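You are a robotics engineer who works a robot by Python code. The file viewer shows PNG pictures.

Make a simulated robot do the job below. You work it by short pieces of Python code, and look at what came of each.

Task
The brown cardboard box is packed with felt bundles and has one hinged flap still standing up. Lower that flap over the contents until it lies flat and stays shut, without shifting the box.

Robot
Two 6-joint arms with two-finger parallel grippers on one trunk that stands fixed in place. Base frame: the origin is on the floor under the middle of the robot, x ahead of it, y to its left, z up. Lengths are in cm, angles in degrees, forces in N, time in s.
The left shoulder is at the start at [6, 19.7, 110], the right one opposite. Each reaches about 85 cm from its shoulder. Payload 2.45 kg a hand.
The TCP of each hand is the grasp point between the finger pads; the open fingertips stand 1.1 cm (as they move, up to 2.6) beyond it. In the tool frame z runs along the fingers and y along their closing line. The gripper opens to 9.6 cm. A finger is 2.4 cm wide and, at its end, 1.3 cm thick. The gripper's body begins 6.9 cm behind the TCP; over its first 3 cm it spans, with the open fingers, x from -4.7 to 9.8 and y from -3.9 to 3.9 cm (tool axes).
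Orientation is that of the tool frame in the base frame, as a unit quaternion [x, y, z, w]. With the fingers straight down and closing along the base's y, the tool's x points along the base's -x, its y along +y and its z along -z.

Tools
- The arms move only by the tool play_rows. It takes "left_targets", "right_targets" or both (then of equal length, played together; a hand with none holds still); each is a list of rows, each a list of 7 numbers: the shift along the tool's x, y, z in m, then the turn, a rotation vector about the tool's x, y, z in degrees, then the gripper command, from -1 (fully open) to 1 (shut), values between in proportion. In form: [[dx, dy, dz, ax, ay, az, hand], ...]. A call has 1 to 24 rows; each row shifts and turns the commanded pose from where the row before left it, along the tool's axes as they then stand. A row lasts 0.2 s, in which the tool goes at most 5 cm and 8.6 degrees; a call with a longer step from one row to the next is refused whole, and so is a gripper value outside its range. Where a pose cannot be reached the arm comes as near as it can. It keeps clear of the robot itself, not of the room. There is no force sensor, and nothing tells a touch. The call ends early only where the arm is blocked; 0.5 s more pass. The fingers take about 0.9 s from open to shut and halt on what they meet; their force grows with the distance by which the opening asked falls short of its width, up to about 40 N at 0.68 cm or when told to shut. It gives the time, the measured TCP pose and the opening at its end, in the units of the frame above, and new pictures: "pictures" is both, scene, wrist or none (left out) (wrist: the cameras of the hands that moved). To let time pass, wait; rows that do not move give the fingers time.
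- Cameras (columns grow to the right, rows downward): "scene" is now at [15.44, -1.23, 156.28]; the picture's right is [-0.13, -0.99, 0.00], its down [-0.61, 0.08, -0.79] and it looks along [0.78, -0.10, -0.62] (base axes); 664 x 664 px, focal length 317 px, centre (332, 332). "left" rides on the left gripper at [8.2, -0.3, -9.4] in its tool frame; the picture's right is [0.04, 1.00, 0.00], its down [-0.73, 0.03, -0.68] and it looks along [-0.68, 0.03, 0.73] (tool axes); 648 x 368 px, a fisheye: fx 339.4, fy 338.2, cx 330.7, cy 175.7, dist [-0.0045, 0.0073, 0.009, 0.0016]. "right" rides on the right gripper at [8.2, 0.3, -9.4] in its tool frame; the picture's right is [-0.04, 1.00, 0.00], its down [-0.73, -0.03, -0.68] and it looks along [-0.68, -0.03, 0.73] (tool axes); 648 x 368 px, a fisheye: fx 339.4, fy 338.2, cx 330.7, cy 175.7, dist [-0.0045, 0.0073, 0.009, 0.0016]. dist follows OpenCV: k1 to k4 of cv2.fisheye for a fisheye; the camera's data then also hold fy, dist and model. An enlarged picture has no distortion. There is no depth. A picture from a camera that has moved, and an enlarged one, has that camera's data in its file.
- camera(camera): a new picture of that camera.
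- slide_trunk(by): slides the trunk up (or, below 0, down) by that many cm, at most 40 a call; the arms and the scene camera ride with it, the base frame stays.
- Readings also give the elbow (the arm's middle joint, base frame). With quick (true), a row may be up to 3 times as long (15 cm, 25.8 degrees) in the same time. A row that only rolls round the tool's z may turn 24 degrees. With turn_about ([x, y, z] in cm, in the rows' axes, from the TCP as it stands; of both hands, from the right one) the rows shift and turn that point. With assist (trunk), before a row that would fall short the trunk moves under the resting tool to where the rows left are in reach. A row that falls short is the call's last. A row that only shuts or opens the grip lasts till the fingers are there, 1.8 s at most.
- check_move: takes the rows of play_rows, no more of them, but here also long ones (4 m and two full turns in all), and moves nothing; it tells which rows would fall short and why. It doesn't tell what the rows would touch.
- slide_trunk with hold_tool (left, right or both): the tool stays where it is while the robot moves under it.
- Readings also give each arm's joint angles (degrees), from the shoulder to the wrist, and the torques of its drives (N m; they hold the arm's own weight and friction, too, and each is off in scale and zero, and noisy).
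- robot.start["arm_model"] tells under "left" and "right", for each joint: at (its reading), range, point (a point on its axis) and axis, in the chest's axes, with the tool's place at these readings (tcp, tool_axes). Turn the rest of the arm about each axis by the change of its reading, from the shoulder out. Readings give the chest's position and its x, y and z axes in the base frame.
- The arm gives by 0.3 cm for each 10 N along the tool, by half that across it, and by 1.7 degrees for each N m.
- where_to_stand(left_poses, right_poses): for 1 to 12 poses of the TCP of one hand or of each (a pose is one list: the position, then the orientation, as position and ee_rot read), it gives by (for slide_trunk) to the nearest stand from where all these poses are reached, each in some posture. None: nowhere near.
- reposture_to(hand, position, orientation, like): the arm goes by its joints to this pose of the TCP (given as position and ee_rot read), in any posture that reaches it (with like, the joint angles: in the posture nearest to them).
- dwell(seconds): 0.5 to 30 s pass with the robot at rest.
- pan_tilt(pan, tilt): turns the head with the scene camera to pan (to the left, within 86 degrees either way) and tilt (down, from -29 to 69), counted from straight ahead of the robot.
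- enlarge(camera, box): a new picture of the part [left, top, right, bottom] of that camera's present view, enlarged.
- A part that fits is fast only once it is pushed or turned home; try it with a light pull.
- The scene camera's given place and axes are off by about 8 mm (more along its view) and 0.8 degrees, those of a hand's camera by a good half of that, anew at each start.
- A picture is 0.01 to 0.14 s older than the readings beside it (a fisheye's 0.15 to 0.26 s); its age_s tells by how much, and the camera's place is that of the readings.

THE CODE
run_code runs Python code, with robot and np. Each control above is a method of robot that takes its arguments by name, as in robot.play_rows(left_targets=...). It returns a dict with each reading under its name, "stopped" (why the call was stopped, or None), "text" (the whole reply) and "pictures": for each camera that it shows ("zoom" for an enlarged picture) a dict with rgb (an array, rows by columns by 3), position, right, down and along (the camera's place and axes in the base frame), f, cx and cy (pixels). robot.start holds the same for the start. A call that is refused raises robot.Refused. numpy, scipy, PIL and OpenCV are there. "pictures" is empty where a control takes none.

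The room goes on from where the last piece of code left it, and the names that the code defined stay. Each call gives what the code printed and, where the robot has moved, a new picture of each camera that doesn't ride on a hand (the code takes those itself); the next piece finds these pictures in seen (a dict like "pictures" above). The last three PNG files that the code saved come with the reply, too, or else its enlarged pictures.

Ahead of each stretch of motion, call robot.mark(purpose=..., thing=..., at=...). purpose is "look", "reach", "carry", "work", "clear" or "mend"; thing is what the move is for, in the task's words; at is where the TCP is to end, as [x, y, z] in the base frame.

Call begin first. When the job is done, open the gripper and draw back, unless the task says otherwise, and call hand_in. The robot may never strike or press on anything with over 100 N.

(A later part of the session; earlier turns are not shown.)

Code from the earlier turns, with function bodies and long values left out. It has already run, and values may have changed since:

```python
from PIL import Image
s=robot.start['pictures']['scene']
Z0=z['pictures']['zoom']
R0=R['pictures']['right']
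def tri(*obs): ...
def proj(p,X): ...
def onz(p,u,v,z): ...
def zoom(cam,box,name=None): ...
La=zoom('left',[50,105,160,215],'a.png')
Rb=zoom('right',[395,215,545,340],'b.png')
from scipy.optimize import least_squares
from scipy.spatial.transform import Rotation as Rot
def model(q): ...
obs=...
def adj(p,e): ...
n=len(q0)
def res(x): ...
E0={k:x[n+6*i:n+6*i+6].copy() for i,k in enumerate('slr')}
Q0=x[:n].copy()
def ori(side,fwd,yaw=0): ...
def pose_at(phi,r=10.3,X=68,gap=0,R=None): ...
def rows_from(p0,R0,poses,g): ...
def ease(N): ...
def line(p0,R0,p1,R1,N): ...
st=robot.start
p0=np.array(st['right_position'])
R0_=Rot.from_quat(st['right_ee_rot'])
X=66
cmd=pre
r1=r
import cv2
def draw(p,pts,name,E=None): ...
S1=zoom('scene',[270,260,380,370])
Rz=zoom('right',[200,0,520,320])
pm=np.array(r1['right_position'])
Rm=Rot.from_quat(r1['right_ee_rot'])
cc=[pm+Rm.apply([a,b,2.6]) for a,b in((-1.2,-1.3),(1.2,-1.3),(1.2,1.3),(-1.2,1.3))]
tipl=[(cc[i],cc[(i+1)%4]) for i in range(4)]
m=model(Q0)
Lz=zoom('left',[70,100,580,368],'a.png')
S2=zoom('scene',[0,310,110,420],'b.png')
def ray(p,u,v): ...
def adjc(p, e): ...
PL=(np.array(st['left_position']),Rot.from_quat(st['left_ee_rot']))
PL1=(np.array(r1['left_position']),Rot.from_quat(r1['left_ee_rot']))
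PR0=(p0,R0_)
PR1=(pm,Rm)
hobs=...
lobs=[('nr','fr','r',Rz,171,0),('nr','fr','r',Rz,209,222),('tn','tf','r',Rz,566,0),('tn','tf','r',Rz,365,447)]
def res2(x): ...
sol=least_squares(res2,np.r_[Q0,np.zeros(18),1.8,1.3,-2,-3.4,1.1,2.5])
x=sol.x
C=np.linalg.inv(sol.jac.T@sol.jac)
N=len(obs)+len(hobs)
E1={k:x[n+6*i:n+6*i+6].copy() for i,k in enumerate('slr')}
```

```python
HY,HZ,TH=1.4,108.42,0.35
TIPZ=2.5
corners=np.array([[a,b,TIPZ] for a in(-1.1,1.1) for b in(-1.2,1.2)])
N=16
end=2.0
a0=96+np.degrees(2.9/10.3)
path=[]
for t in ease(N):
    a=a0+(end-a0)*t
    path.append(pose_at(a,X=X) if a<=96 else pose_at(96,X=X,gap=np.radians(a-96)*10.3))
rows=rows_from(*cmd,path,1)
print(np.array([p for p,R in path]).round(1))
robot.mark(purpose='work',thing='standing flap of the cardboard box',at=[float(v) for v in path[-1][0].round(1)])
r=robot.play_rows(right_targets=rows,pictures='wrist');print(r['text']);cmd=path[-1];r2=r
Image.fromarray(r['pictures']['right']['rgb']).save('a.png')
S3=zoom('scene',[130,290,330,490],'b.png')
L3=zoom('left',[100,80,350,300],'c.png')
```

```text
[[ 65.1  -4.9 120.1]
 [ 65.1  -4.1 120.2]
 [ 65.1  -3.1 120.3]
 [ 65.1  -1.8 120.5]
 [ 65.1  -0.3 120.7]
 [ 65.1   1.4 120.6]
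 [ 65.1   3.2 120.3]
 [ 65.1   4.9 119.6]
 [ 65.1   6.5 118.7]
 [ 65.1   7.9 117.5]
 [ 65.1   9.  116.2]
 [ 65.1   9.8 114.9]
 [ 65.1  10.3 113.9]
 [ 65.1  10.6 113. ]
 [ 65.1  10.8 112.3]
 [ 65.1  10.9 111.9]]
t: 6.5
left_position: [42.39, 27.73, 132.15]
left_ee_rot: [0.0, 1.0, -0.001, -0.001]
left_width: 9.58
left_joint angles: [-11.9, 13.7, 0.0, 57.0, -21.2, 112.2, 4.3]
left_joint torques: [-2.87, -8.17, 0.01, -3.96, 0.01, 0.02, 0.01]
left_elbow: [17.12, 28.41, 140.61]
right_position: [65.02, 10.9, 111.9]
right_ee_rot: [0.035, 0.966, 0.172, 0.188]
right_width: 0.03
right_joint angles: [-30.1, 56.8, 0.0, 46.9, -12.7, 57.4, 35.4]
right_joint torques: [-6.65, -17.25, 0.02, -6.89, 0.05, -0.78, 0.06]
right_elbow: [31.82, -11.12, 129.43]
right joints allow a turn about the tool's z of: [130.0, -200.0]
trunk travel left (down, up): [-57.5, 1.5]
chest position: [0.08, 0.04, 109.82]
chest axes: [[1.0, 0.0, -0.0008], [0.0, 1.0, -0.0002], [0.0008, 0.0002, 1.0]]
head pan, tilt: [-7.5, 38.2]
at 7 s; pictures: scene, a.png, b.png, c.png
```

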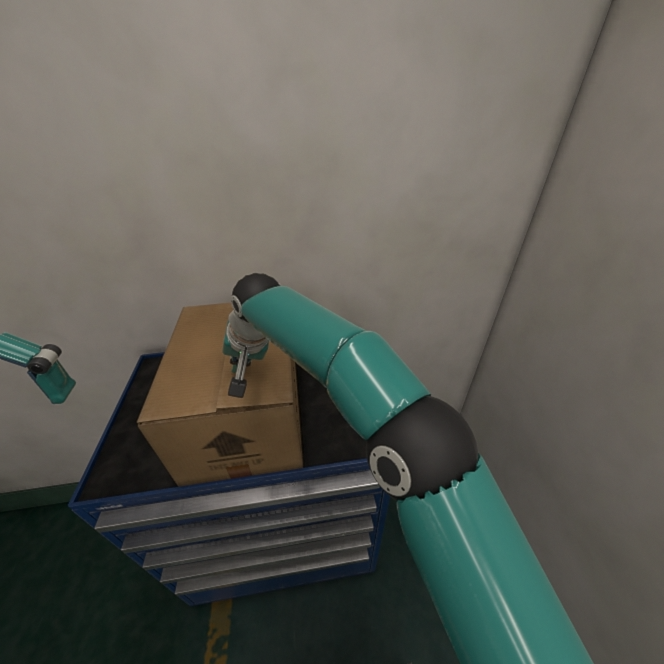

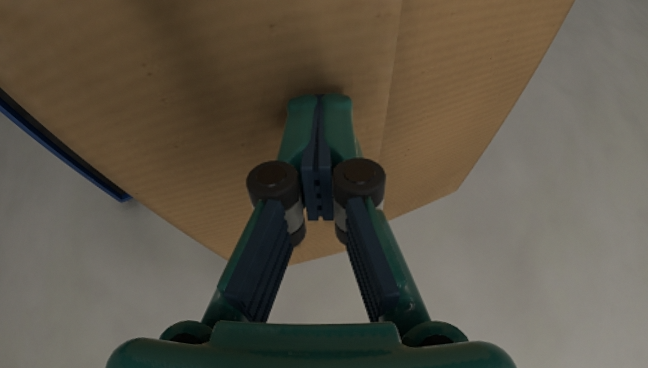

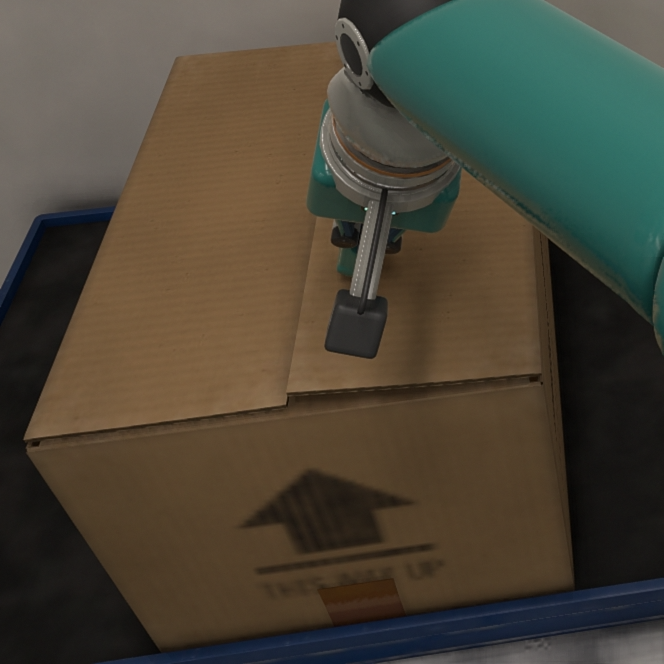

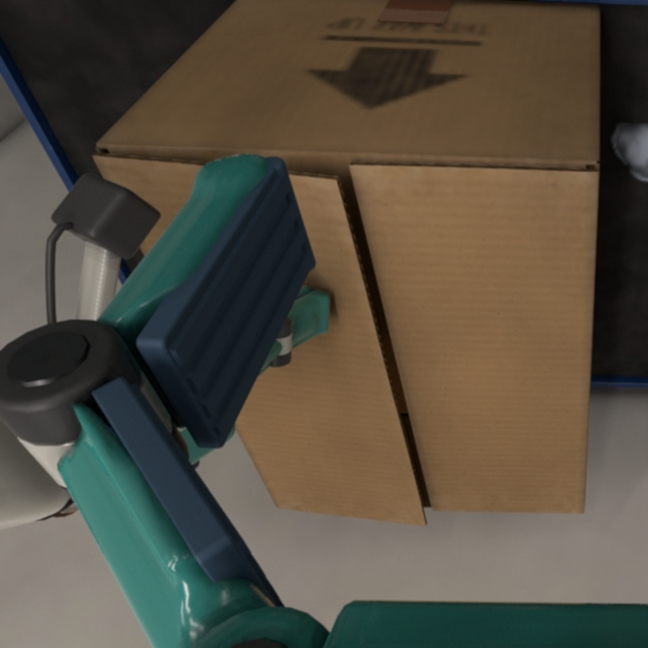

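```python
S4=zoom('scene',[195,360,305,470],'a.png')
L4=zoom('left',[175,95,255,175],'b.png')
def T(*o): return tri(*[(adjc(p,E1[c]),u,v) for c,p,u,v in o])
print(T(('s',S3,287,393),('l',L3,337,179)),T(('s',S3,286,402),('l',L3,349,165)))
```

```text
(array([ 56.65,  14.85, 109.66]), [0.18, 0.18]) (array([ 56.67,  15.19, 108.61]), [0.01, 0.01])
at 7 s; pictures: a.png, b.png
```

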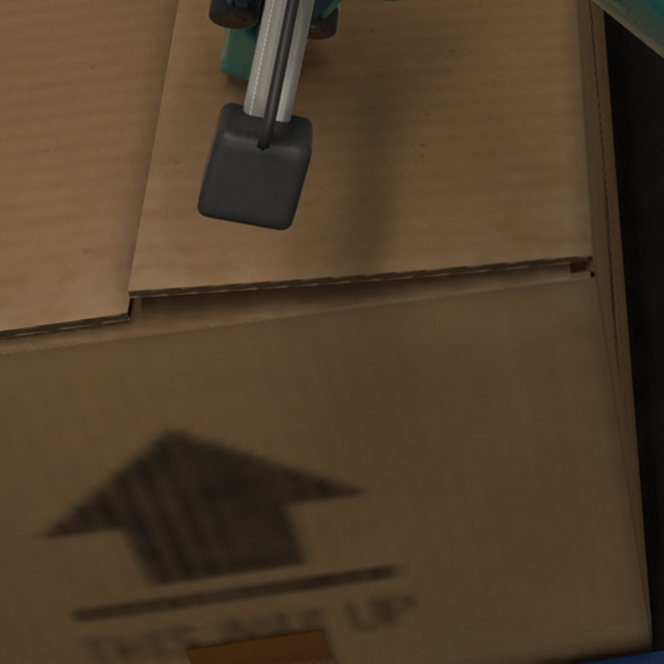

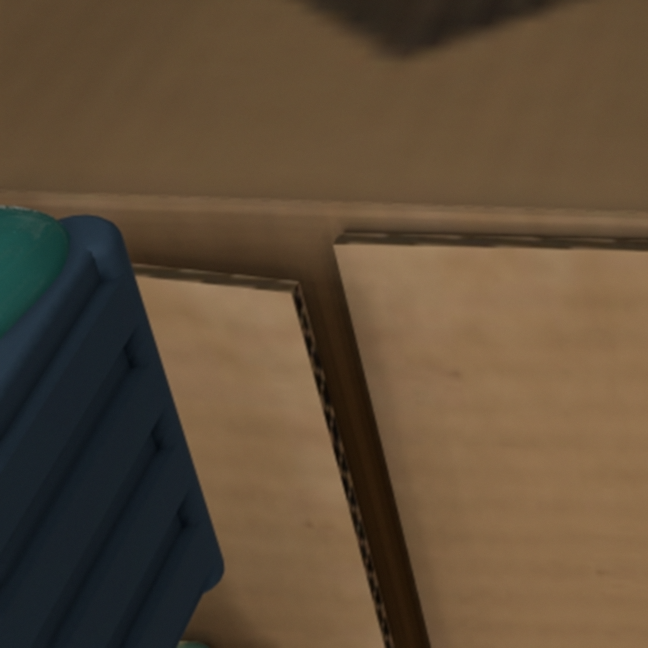

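```python
tgt=(cmd[0]+np.array([0,0.05,-0.95]),cmd[1])
path=line(*cmd,*tgt,3)+[tgt]*3
robot.mark(purpose='work',thing='flap of the cardboard box',at=[float(v) for v in tgt[0].round(1)])
r=robot.play_rows(right_targets=rows_from(*cmd,path,1));print(r['text']);cmd=tgt;r3=r;print(tgt[0])
S5=zoom('scene',[195,360,305,470],'a.png')
L5=zoom('left',[175,95,255,175],'b.png')
L5b=zoom('left',[100,80,350,300],'c.png')
```

```text
t: 7.8
left_position: [42.37, 27.71, 132.16]
left_ee_rot: [0.0, 1.0, -0.001, -0.001]
left_width: 9.58
left_joint angles: [-11.9, 13.7, 0.0, 57.0, -21.2, 112.2, 4.3]
left_joint torques: [-2.83, -8.17, 0.01, -3.92, -0.02, -0.02, 0.02]
left_elbow: [17.12, 28.41, 140.61]
right_position: [64.89, 10.97, 111.16]
right_ee_rot: [0.035, 0.966, 0.173, 0.188]
right_width: 0.03
right_joint angles: [-29.9, 56.5, 0.0, 48.9, -12.8, 55.6, 35.6]
right_joint torques: [-7.1, -16.03, -0.07, -5.98, 0.02, -0.46, 0.07]
right_elbow: [32.02, -10.97, 129.57]
right joints allow a turn about the tool's z of: [130.0, -200.0]
trunk travel left (down, up): [-57.5, 1.5]
chest position: [0.06, 0.03, 109.82]
chest axes: [[1.0, 0.0, -0.0006], [0.0, 1.0, -0.0001], [0.0006, 0.0001, 1.0]]
head pan, tilt: [-7.5, 38.2]
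[ 65.06348352  10.90374066 110.94616313]
at 8 s; pictures: scene, a.png, b.png, c.png
```

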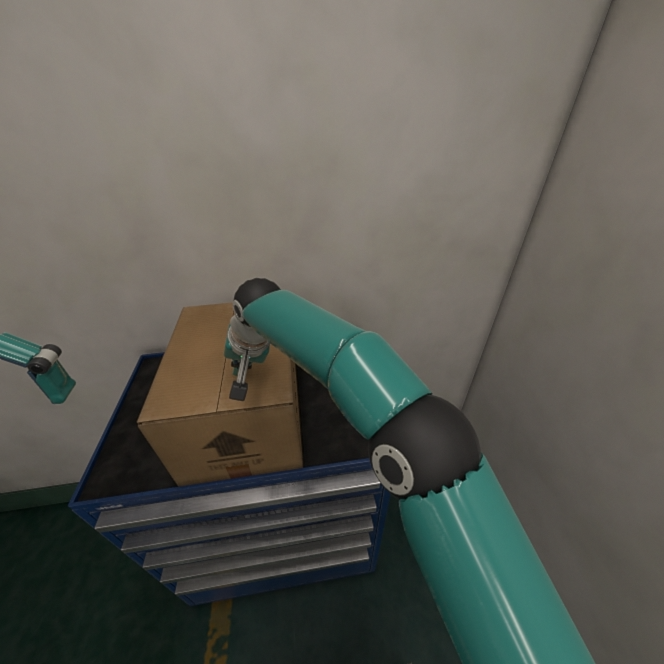

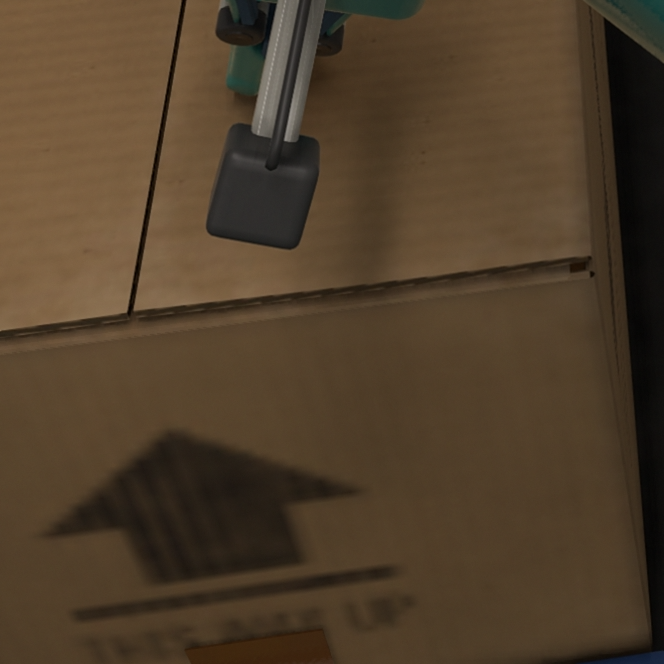

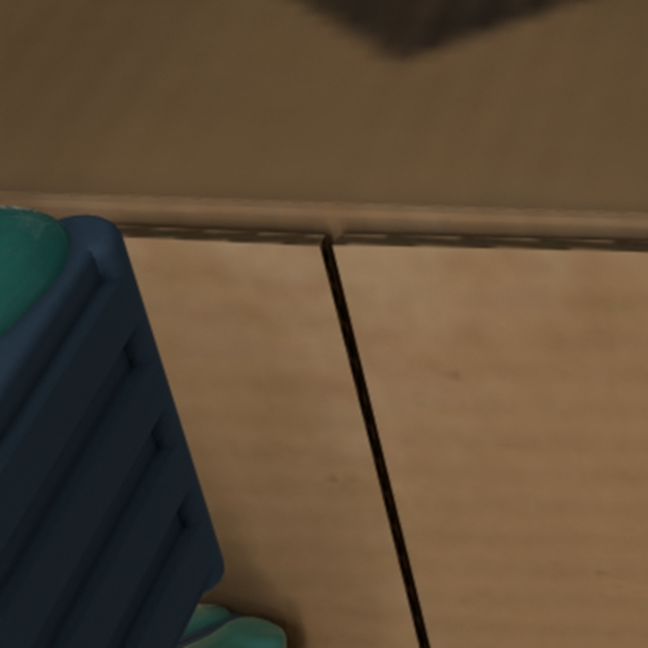

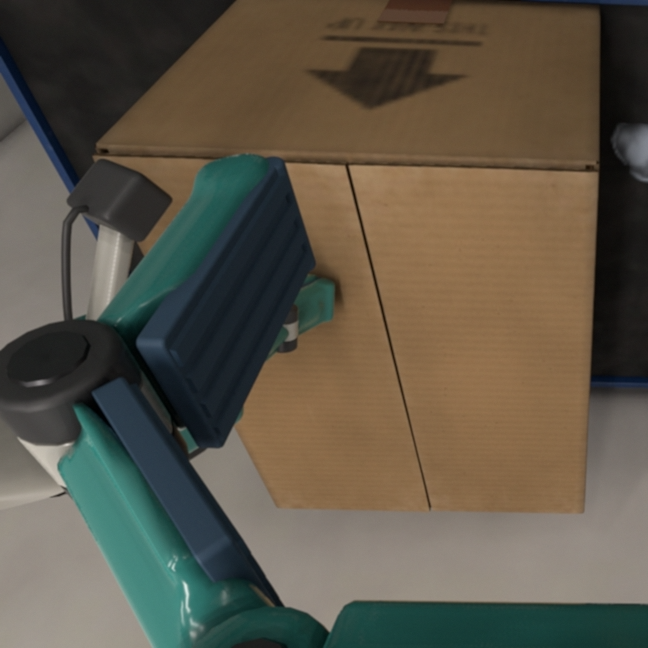

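```python
tgt=(cmd[0]+np.array([-0.8,-1.0,4.5]),cmd[1])
path=line(*cmd,*tgt,5)
robot.mark(purpose='clear',thing='flap of the cardboard box',at=[float(v) for v in tgt[0].round(1)])
r=robot.play_rows(right_targets=rows_from(*cmd,path,1));print(r['text']);cmd=tgt;r4=r
S6=zoom('scene',[195,360,305,470],'a.png')
L6=zoom('left',[175,95,255,175],'b.png')
L6b=zoom('left',[100,80,350,300],'c.png')
```

```text
t: 9.2
left_position: [42.39, 27.71, 132.15]
left_ee_rot: [0.0, 1.0, -0.001, -0.001]
left_width: 9.58
left_joint angles: [-11.9, 13.7, 0.0, 57.0, -21.2, 112.2, 4.3]
left_joint torques: [-2.85, -8.23, 0.03, -3.94, 0.0, -0.01, 0.0]
left_elbow: [17.12, 28.41, 140.61]
right_position: [64.11, 9.96, 115.52]
right_ee_rot: [0.036, 0.966, 0.174, 0.187]
right_width: 0.03
right_joint angles: [-30.9, 54.3, 0.0, 44.7, -12.3, 62.3, 35.1]
right_joint torques: [-6.47, -16.18, -0.07, -6.83, 0.14, -0.64, 0.0]
right_elbow: [31.2, -11.05, 130.92]
right joints allow a turn about the tool's z of: [130.0, -200.0]
trunk travel left (down, up): [-57.5, 1.5]
chest position: [0.08, 0.03, 109.82]
chest axes: [[1.0, 0.0, -0.0008], [0.0, 1.0, -0.0001], [0.0008, 0.0001, 1.0]]
head pan, tilt: [-7.5, 38.2]
at 9 s; pictures: scene, a.png, b.png, c.png
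```

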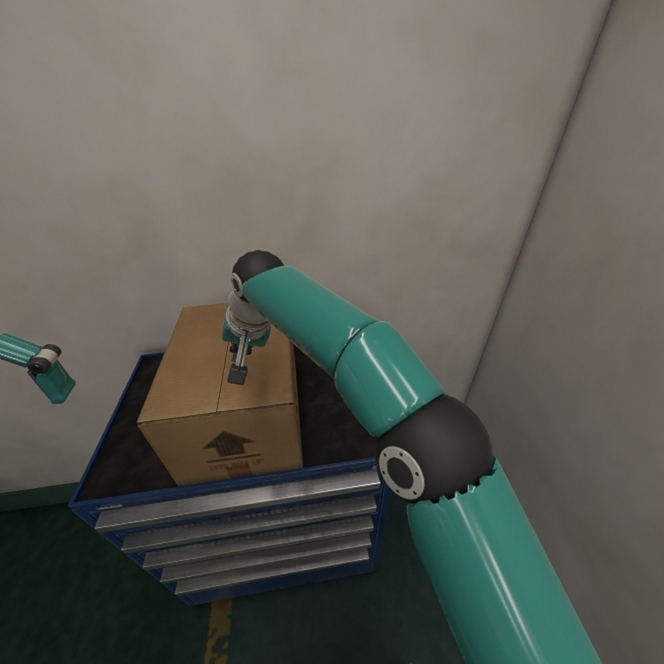

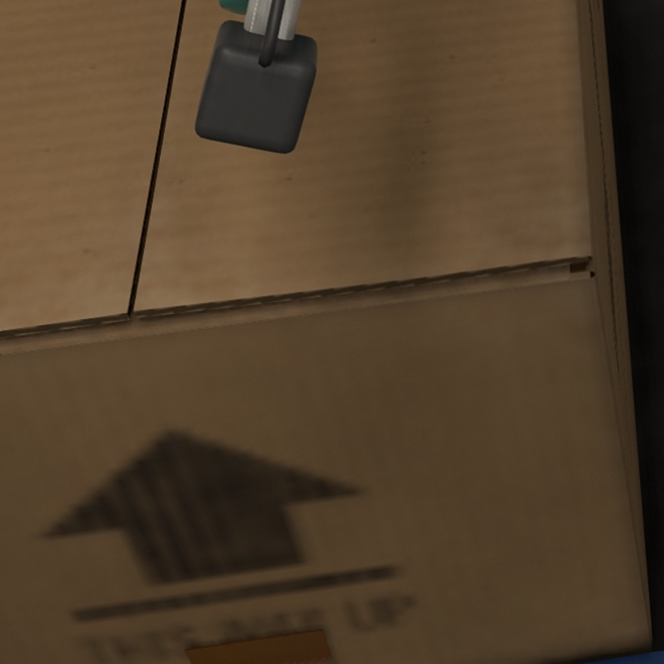

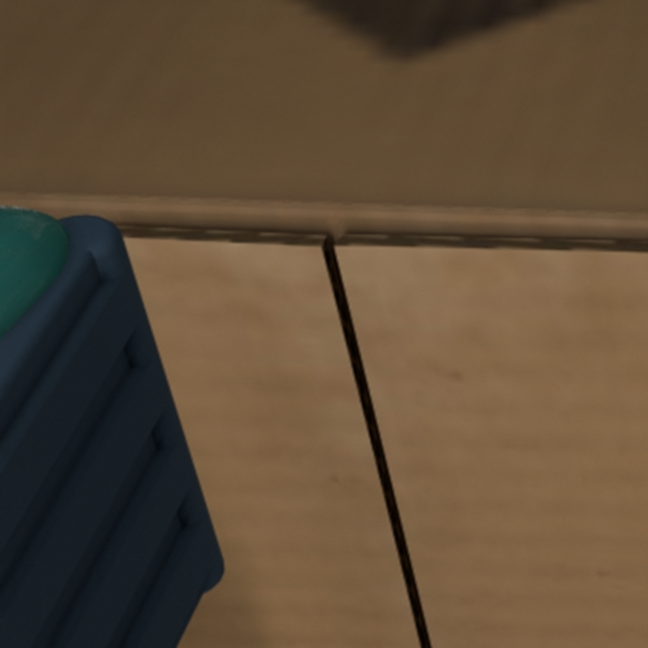

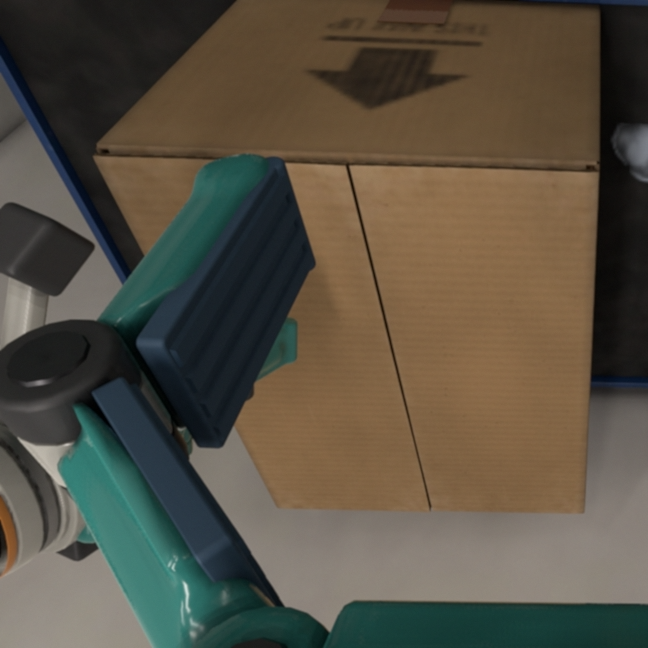

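```python
tgt=(np.array([51.,-9.,127.]),ori(12,14))
path=line(*cmd,*tgt,9)
robot.mark(purpose='clear',thing='cardboard box',at=[float(v) for v in tgt[0]])
r=robot.play_rows(right_targets=rows_from(*cmd,path,[1,0.7,0.3,-0.1,-0.5,-0.9,-1,-1,-1]));cmd=tgt
print(r['stopped'])
r=robot.dwell(seconds=2);print(r['text'])
S7=zoom('scene',[120,230,380,490],'a.png')
L7=zoom('left',[100,80,350,300],'b.png')
Image.fromarray(((S7['rgb'].astype(int)+Z0['rgb'])//2).astype(np.uint8)).save('c.png')
```

```text
None
t: 13.5
left_position: [42.36, 27.7, 132.17]
left_ee_rot: [0.0, 1.0, -0.001, -0.001]
left_width: 9.58
left_joint angles: [-11.9, 13.7, 0.0, 57.0, -21.2, 112.2, 4.3]
left_joint torques: [-2.83, -8.19, -0.03, -3.93, -0.01, 0.0, 0.01]
left_elbow: [17.12, 28.41, 140.61]
right_position: [51.05, -8.85, 126.81]
right_ee_rot: [0.014, 0.987, 0.104, 0.122]
right_width: 9.6
right_joint angles: [-25.8, 21.1, 0.0, 68.6, -13.4, 81.0, 25.9]
right_joint torques: [-4.86, -9.37, -0.05, -6.46, 0.11, -0.45, 0.04]
right_elbow: [19.87, -23.66, 140.52]
trunk travel left (down, up): [-57.5, 1.5]
chest position: [0.06, 0.02, 109.82]
chest axes: [[1.0, 0.0, -0.0005], [0.0, 1.0, 0.0], [0.0005, 0.0, 1.0]]
head pan, tilt: [-7.5, 38.2]
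at 13 s; pictures: scene, a.png, b.png, c.png
```

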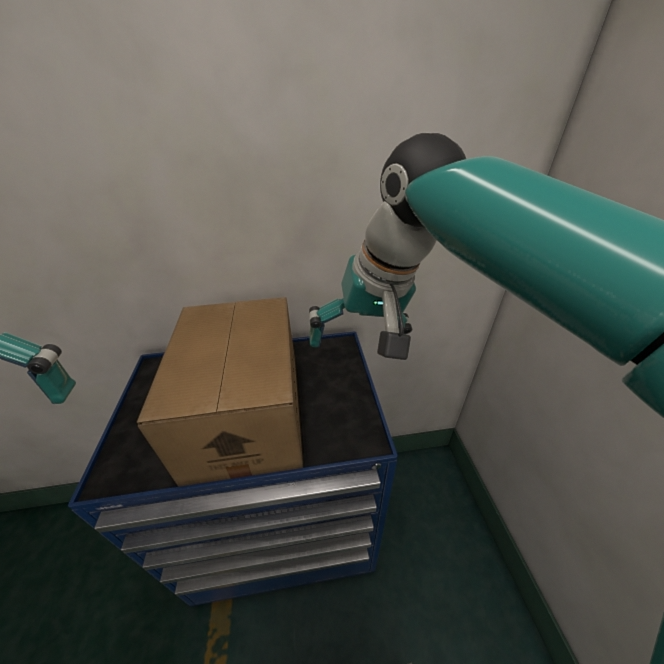

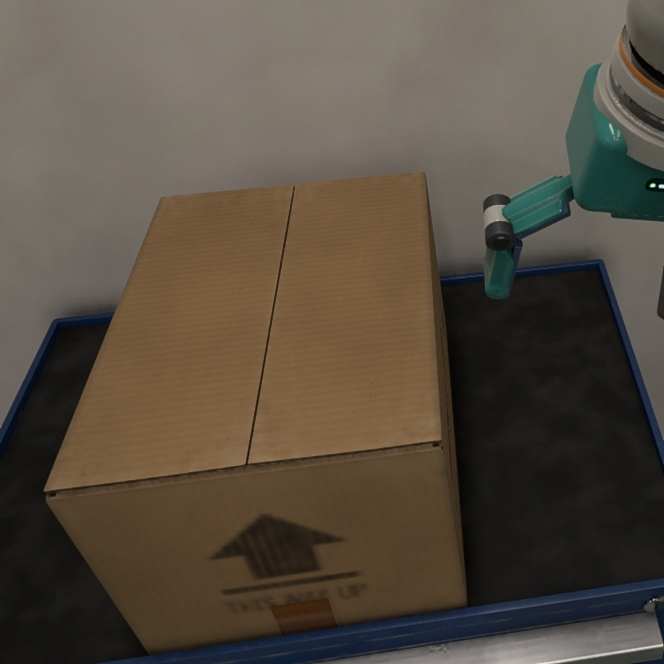

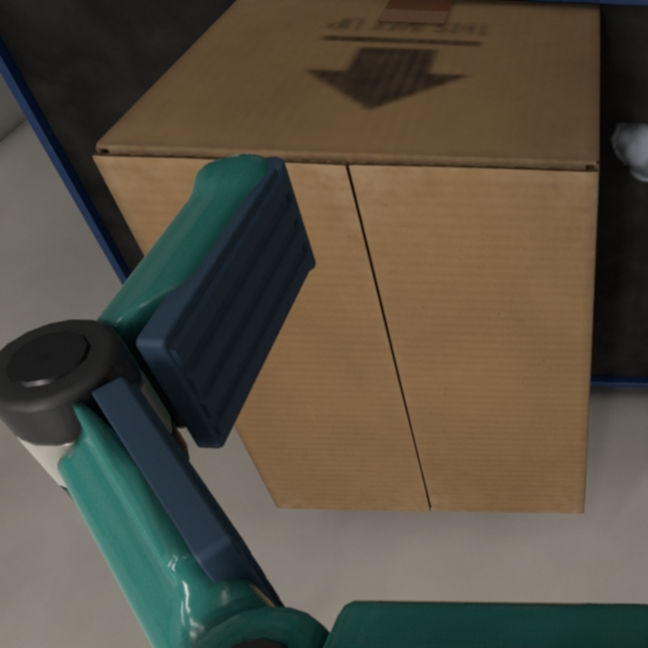

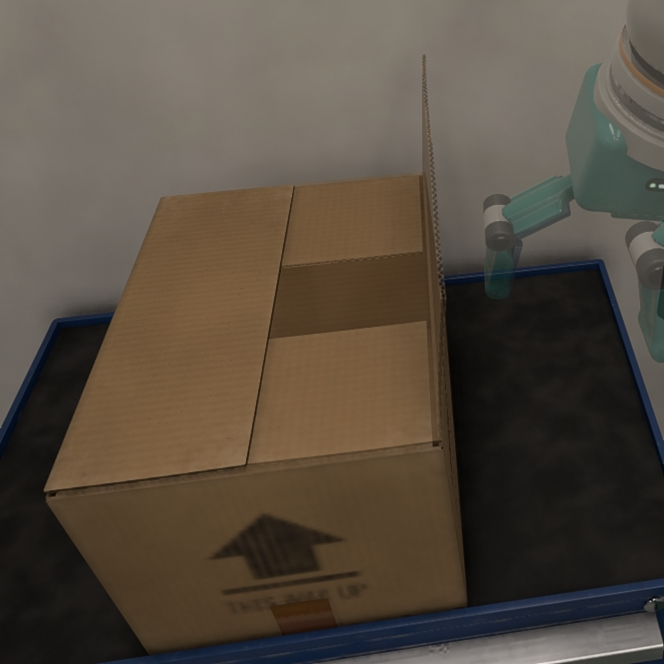

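Request:
hand_in()

```text
Handed in.
```

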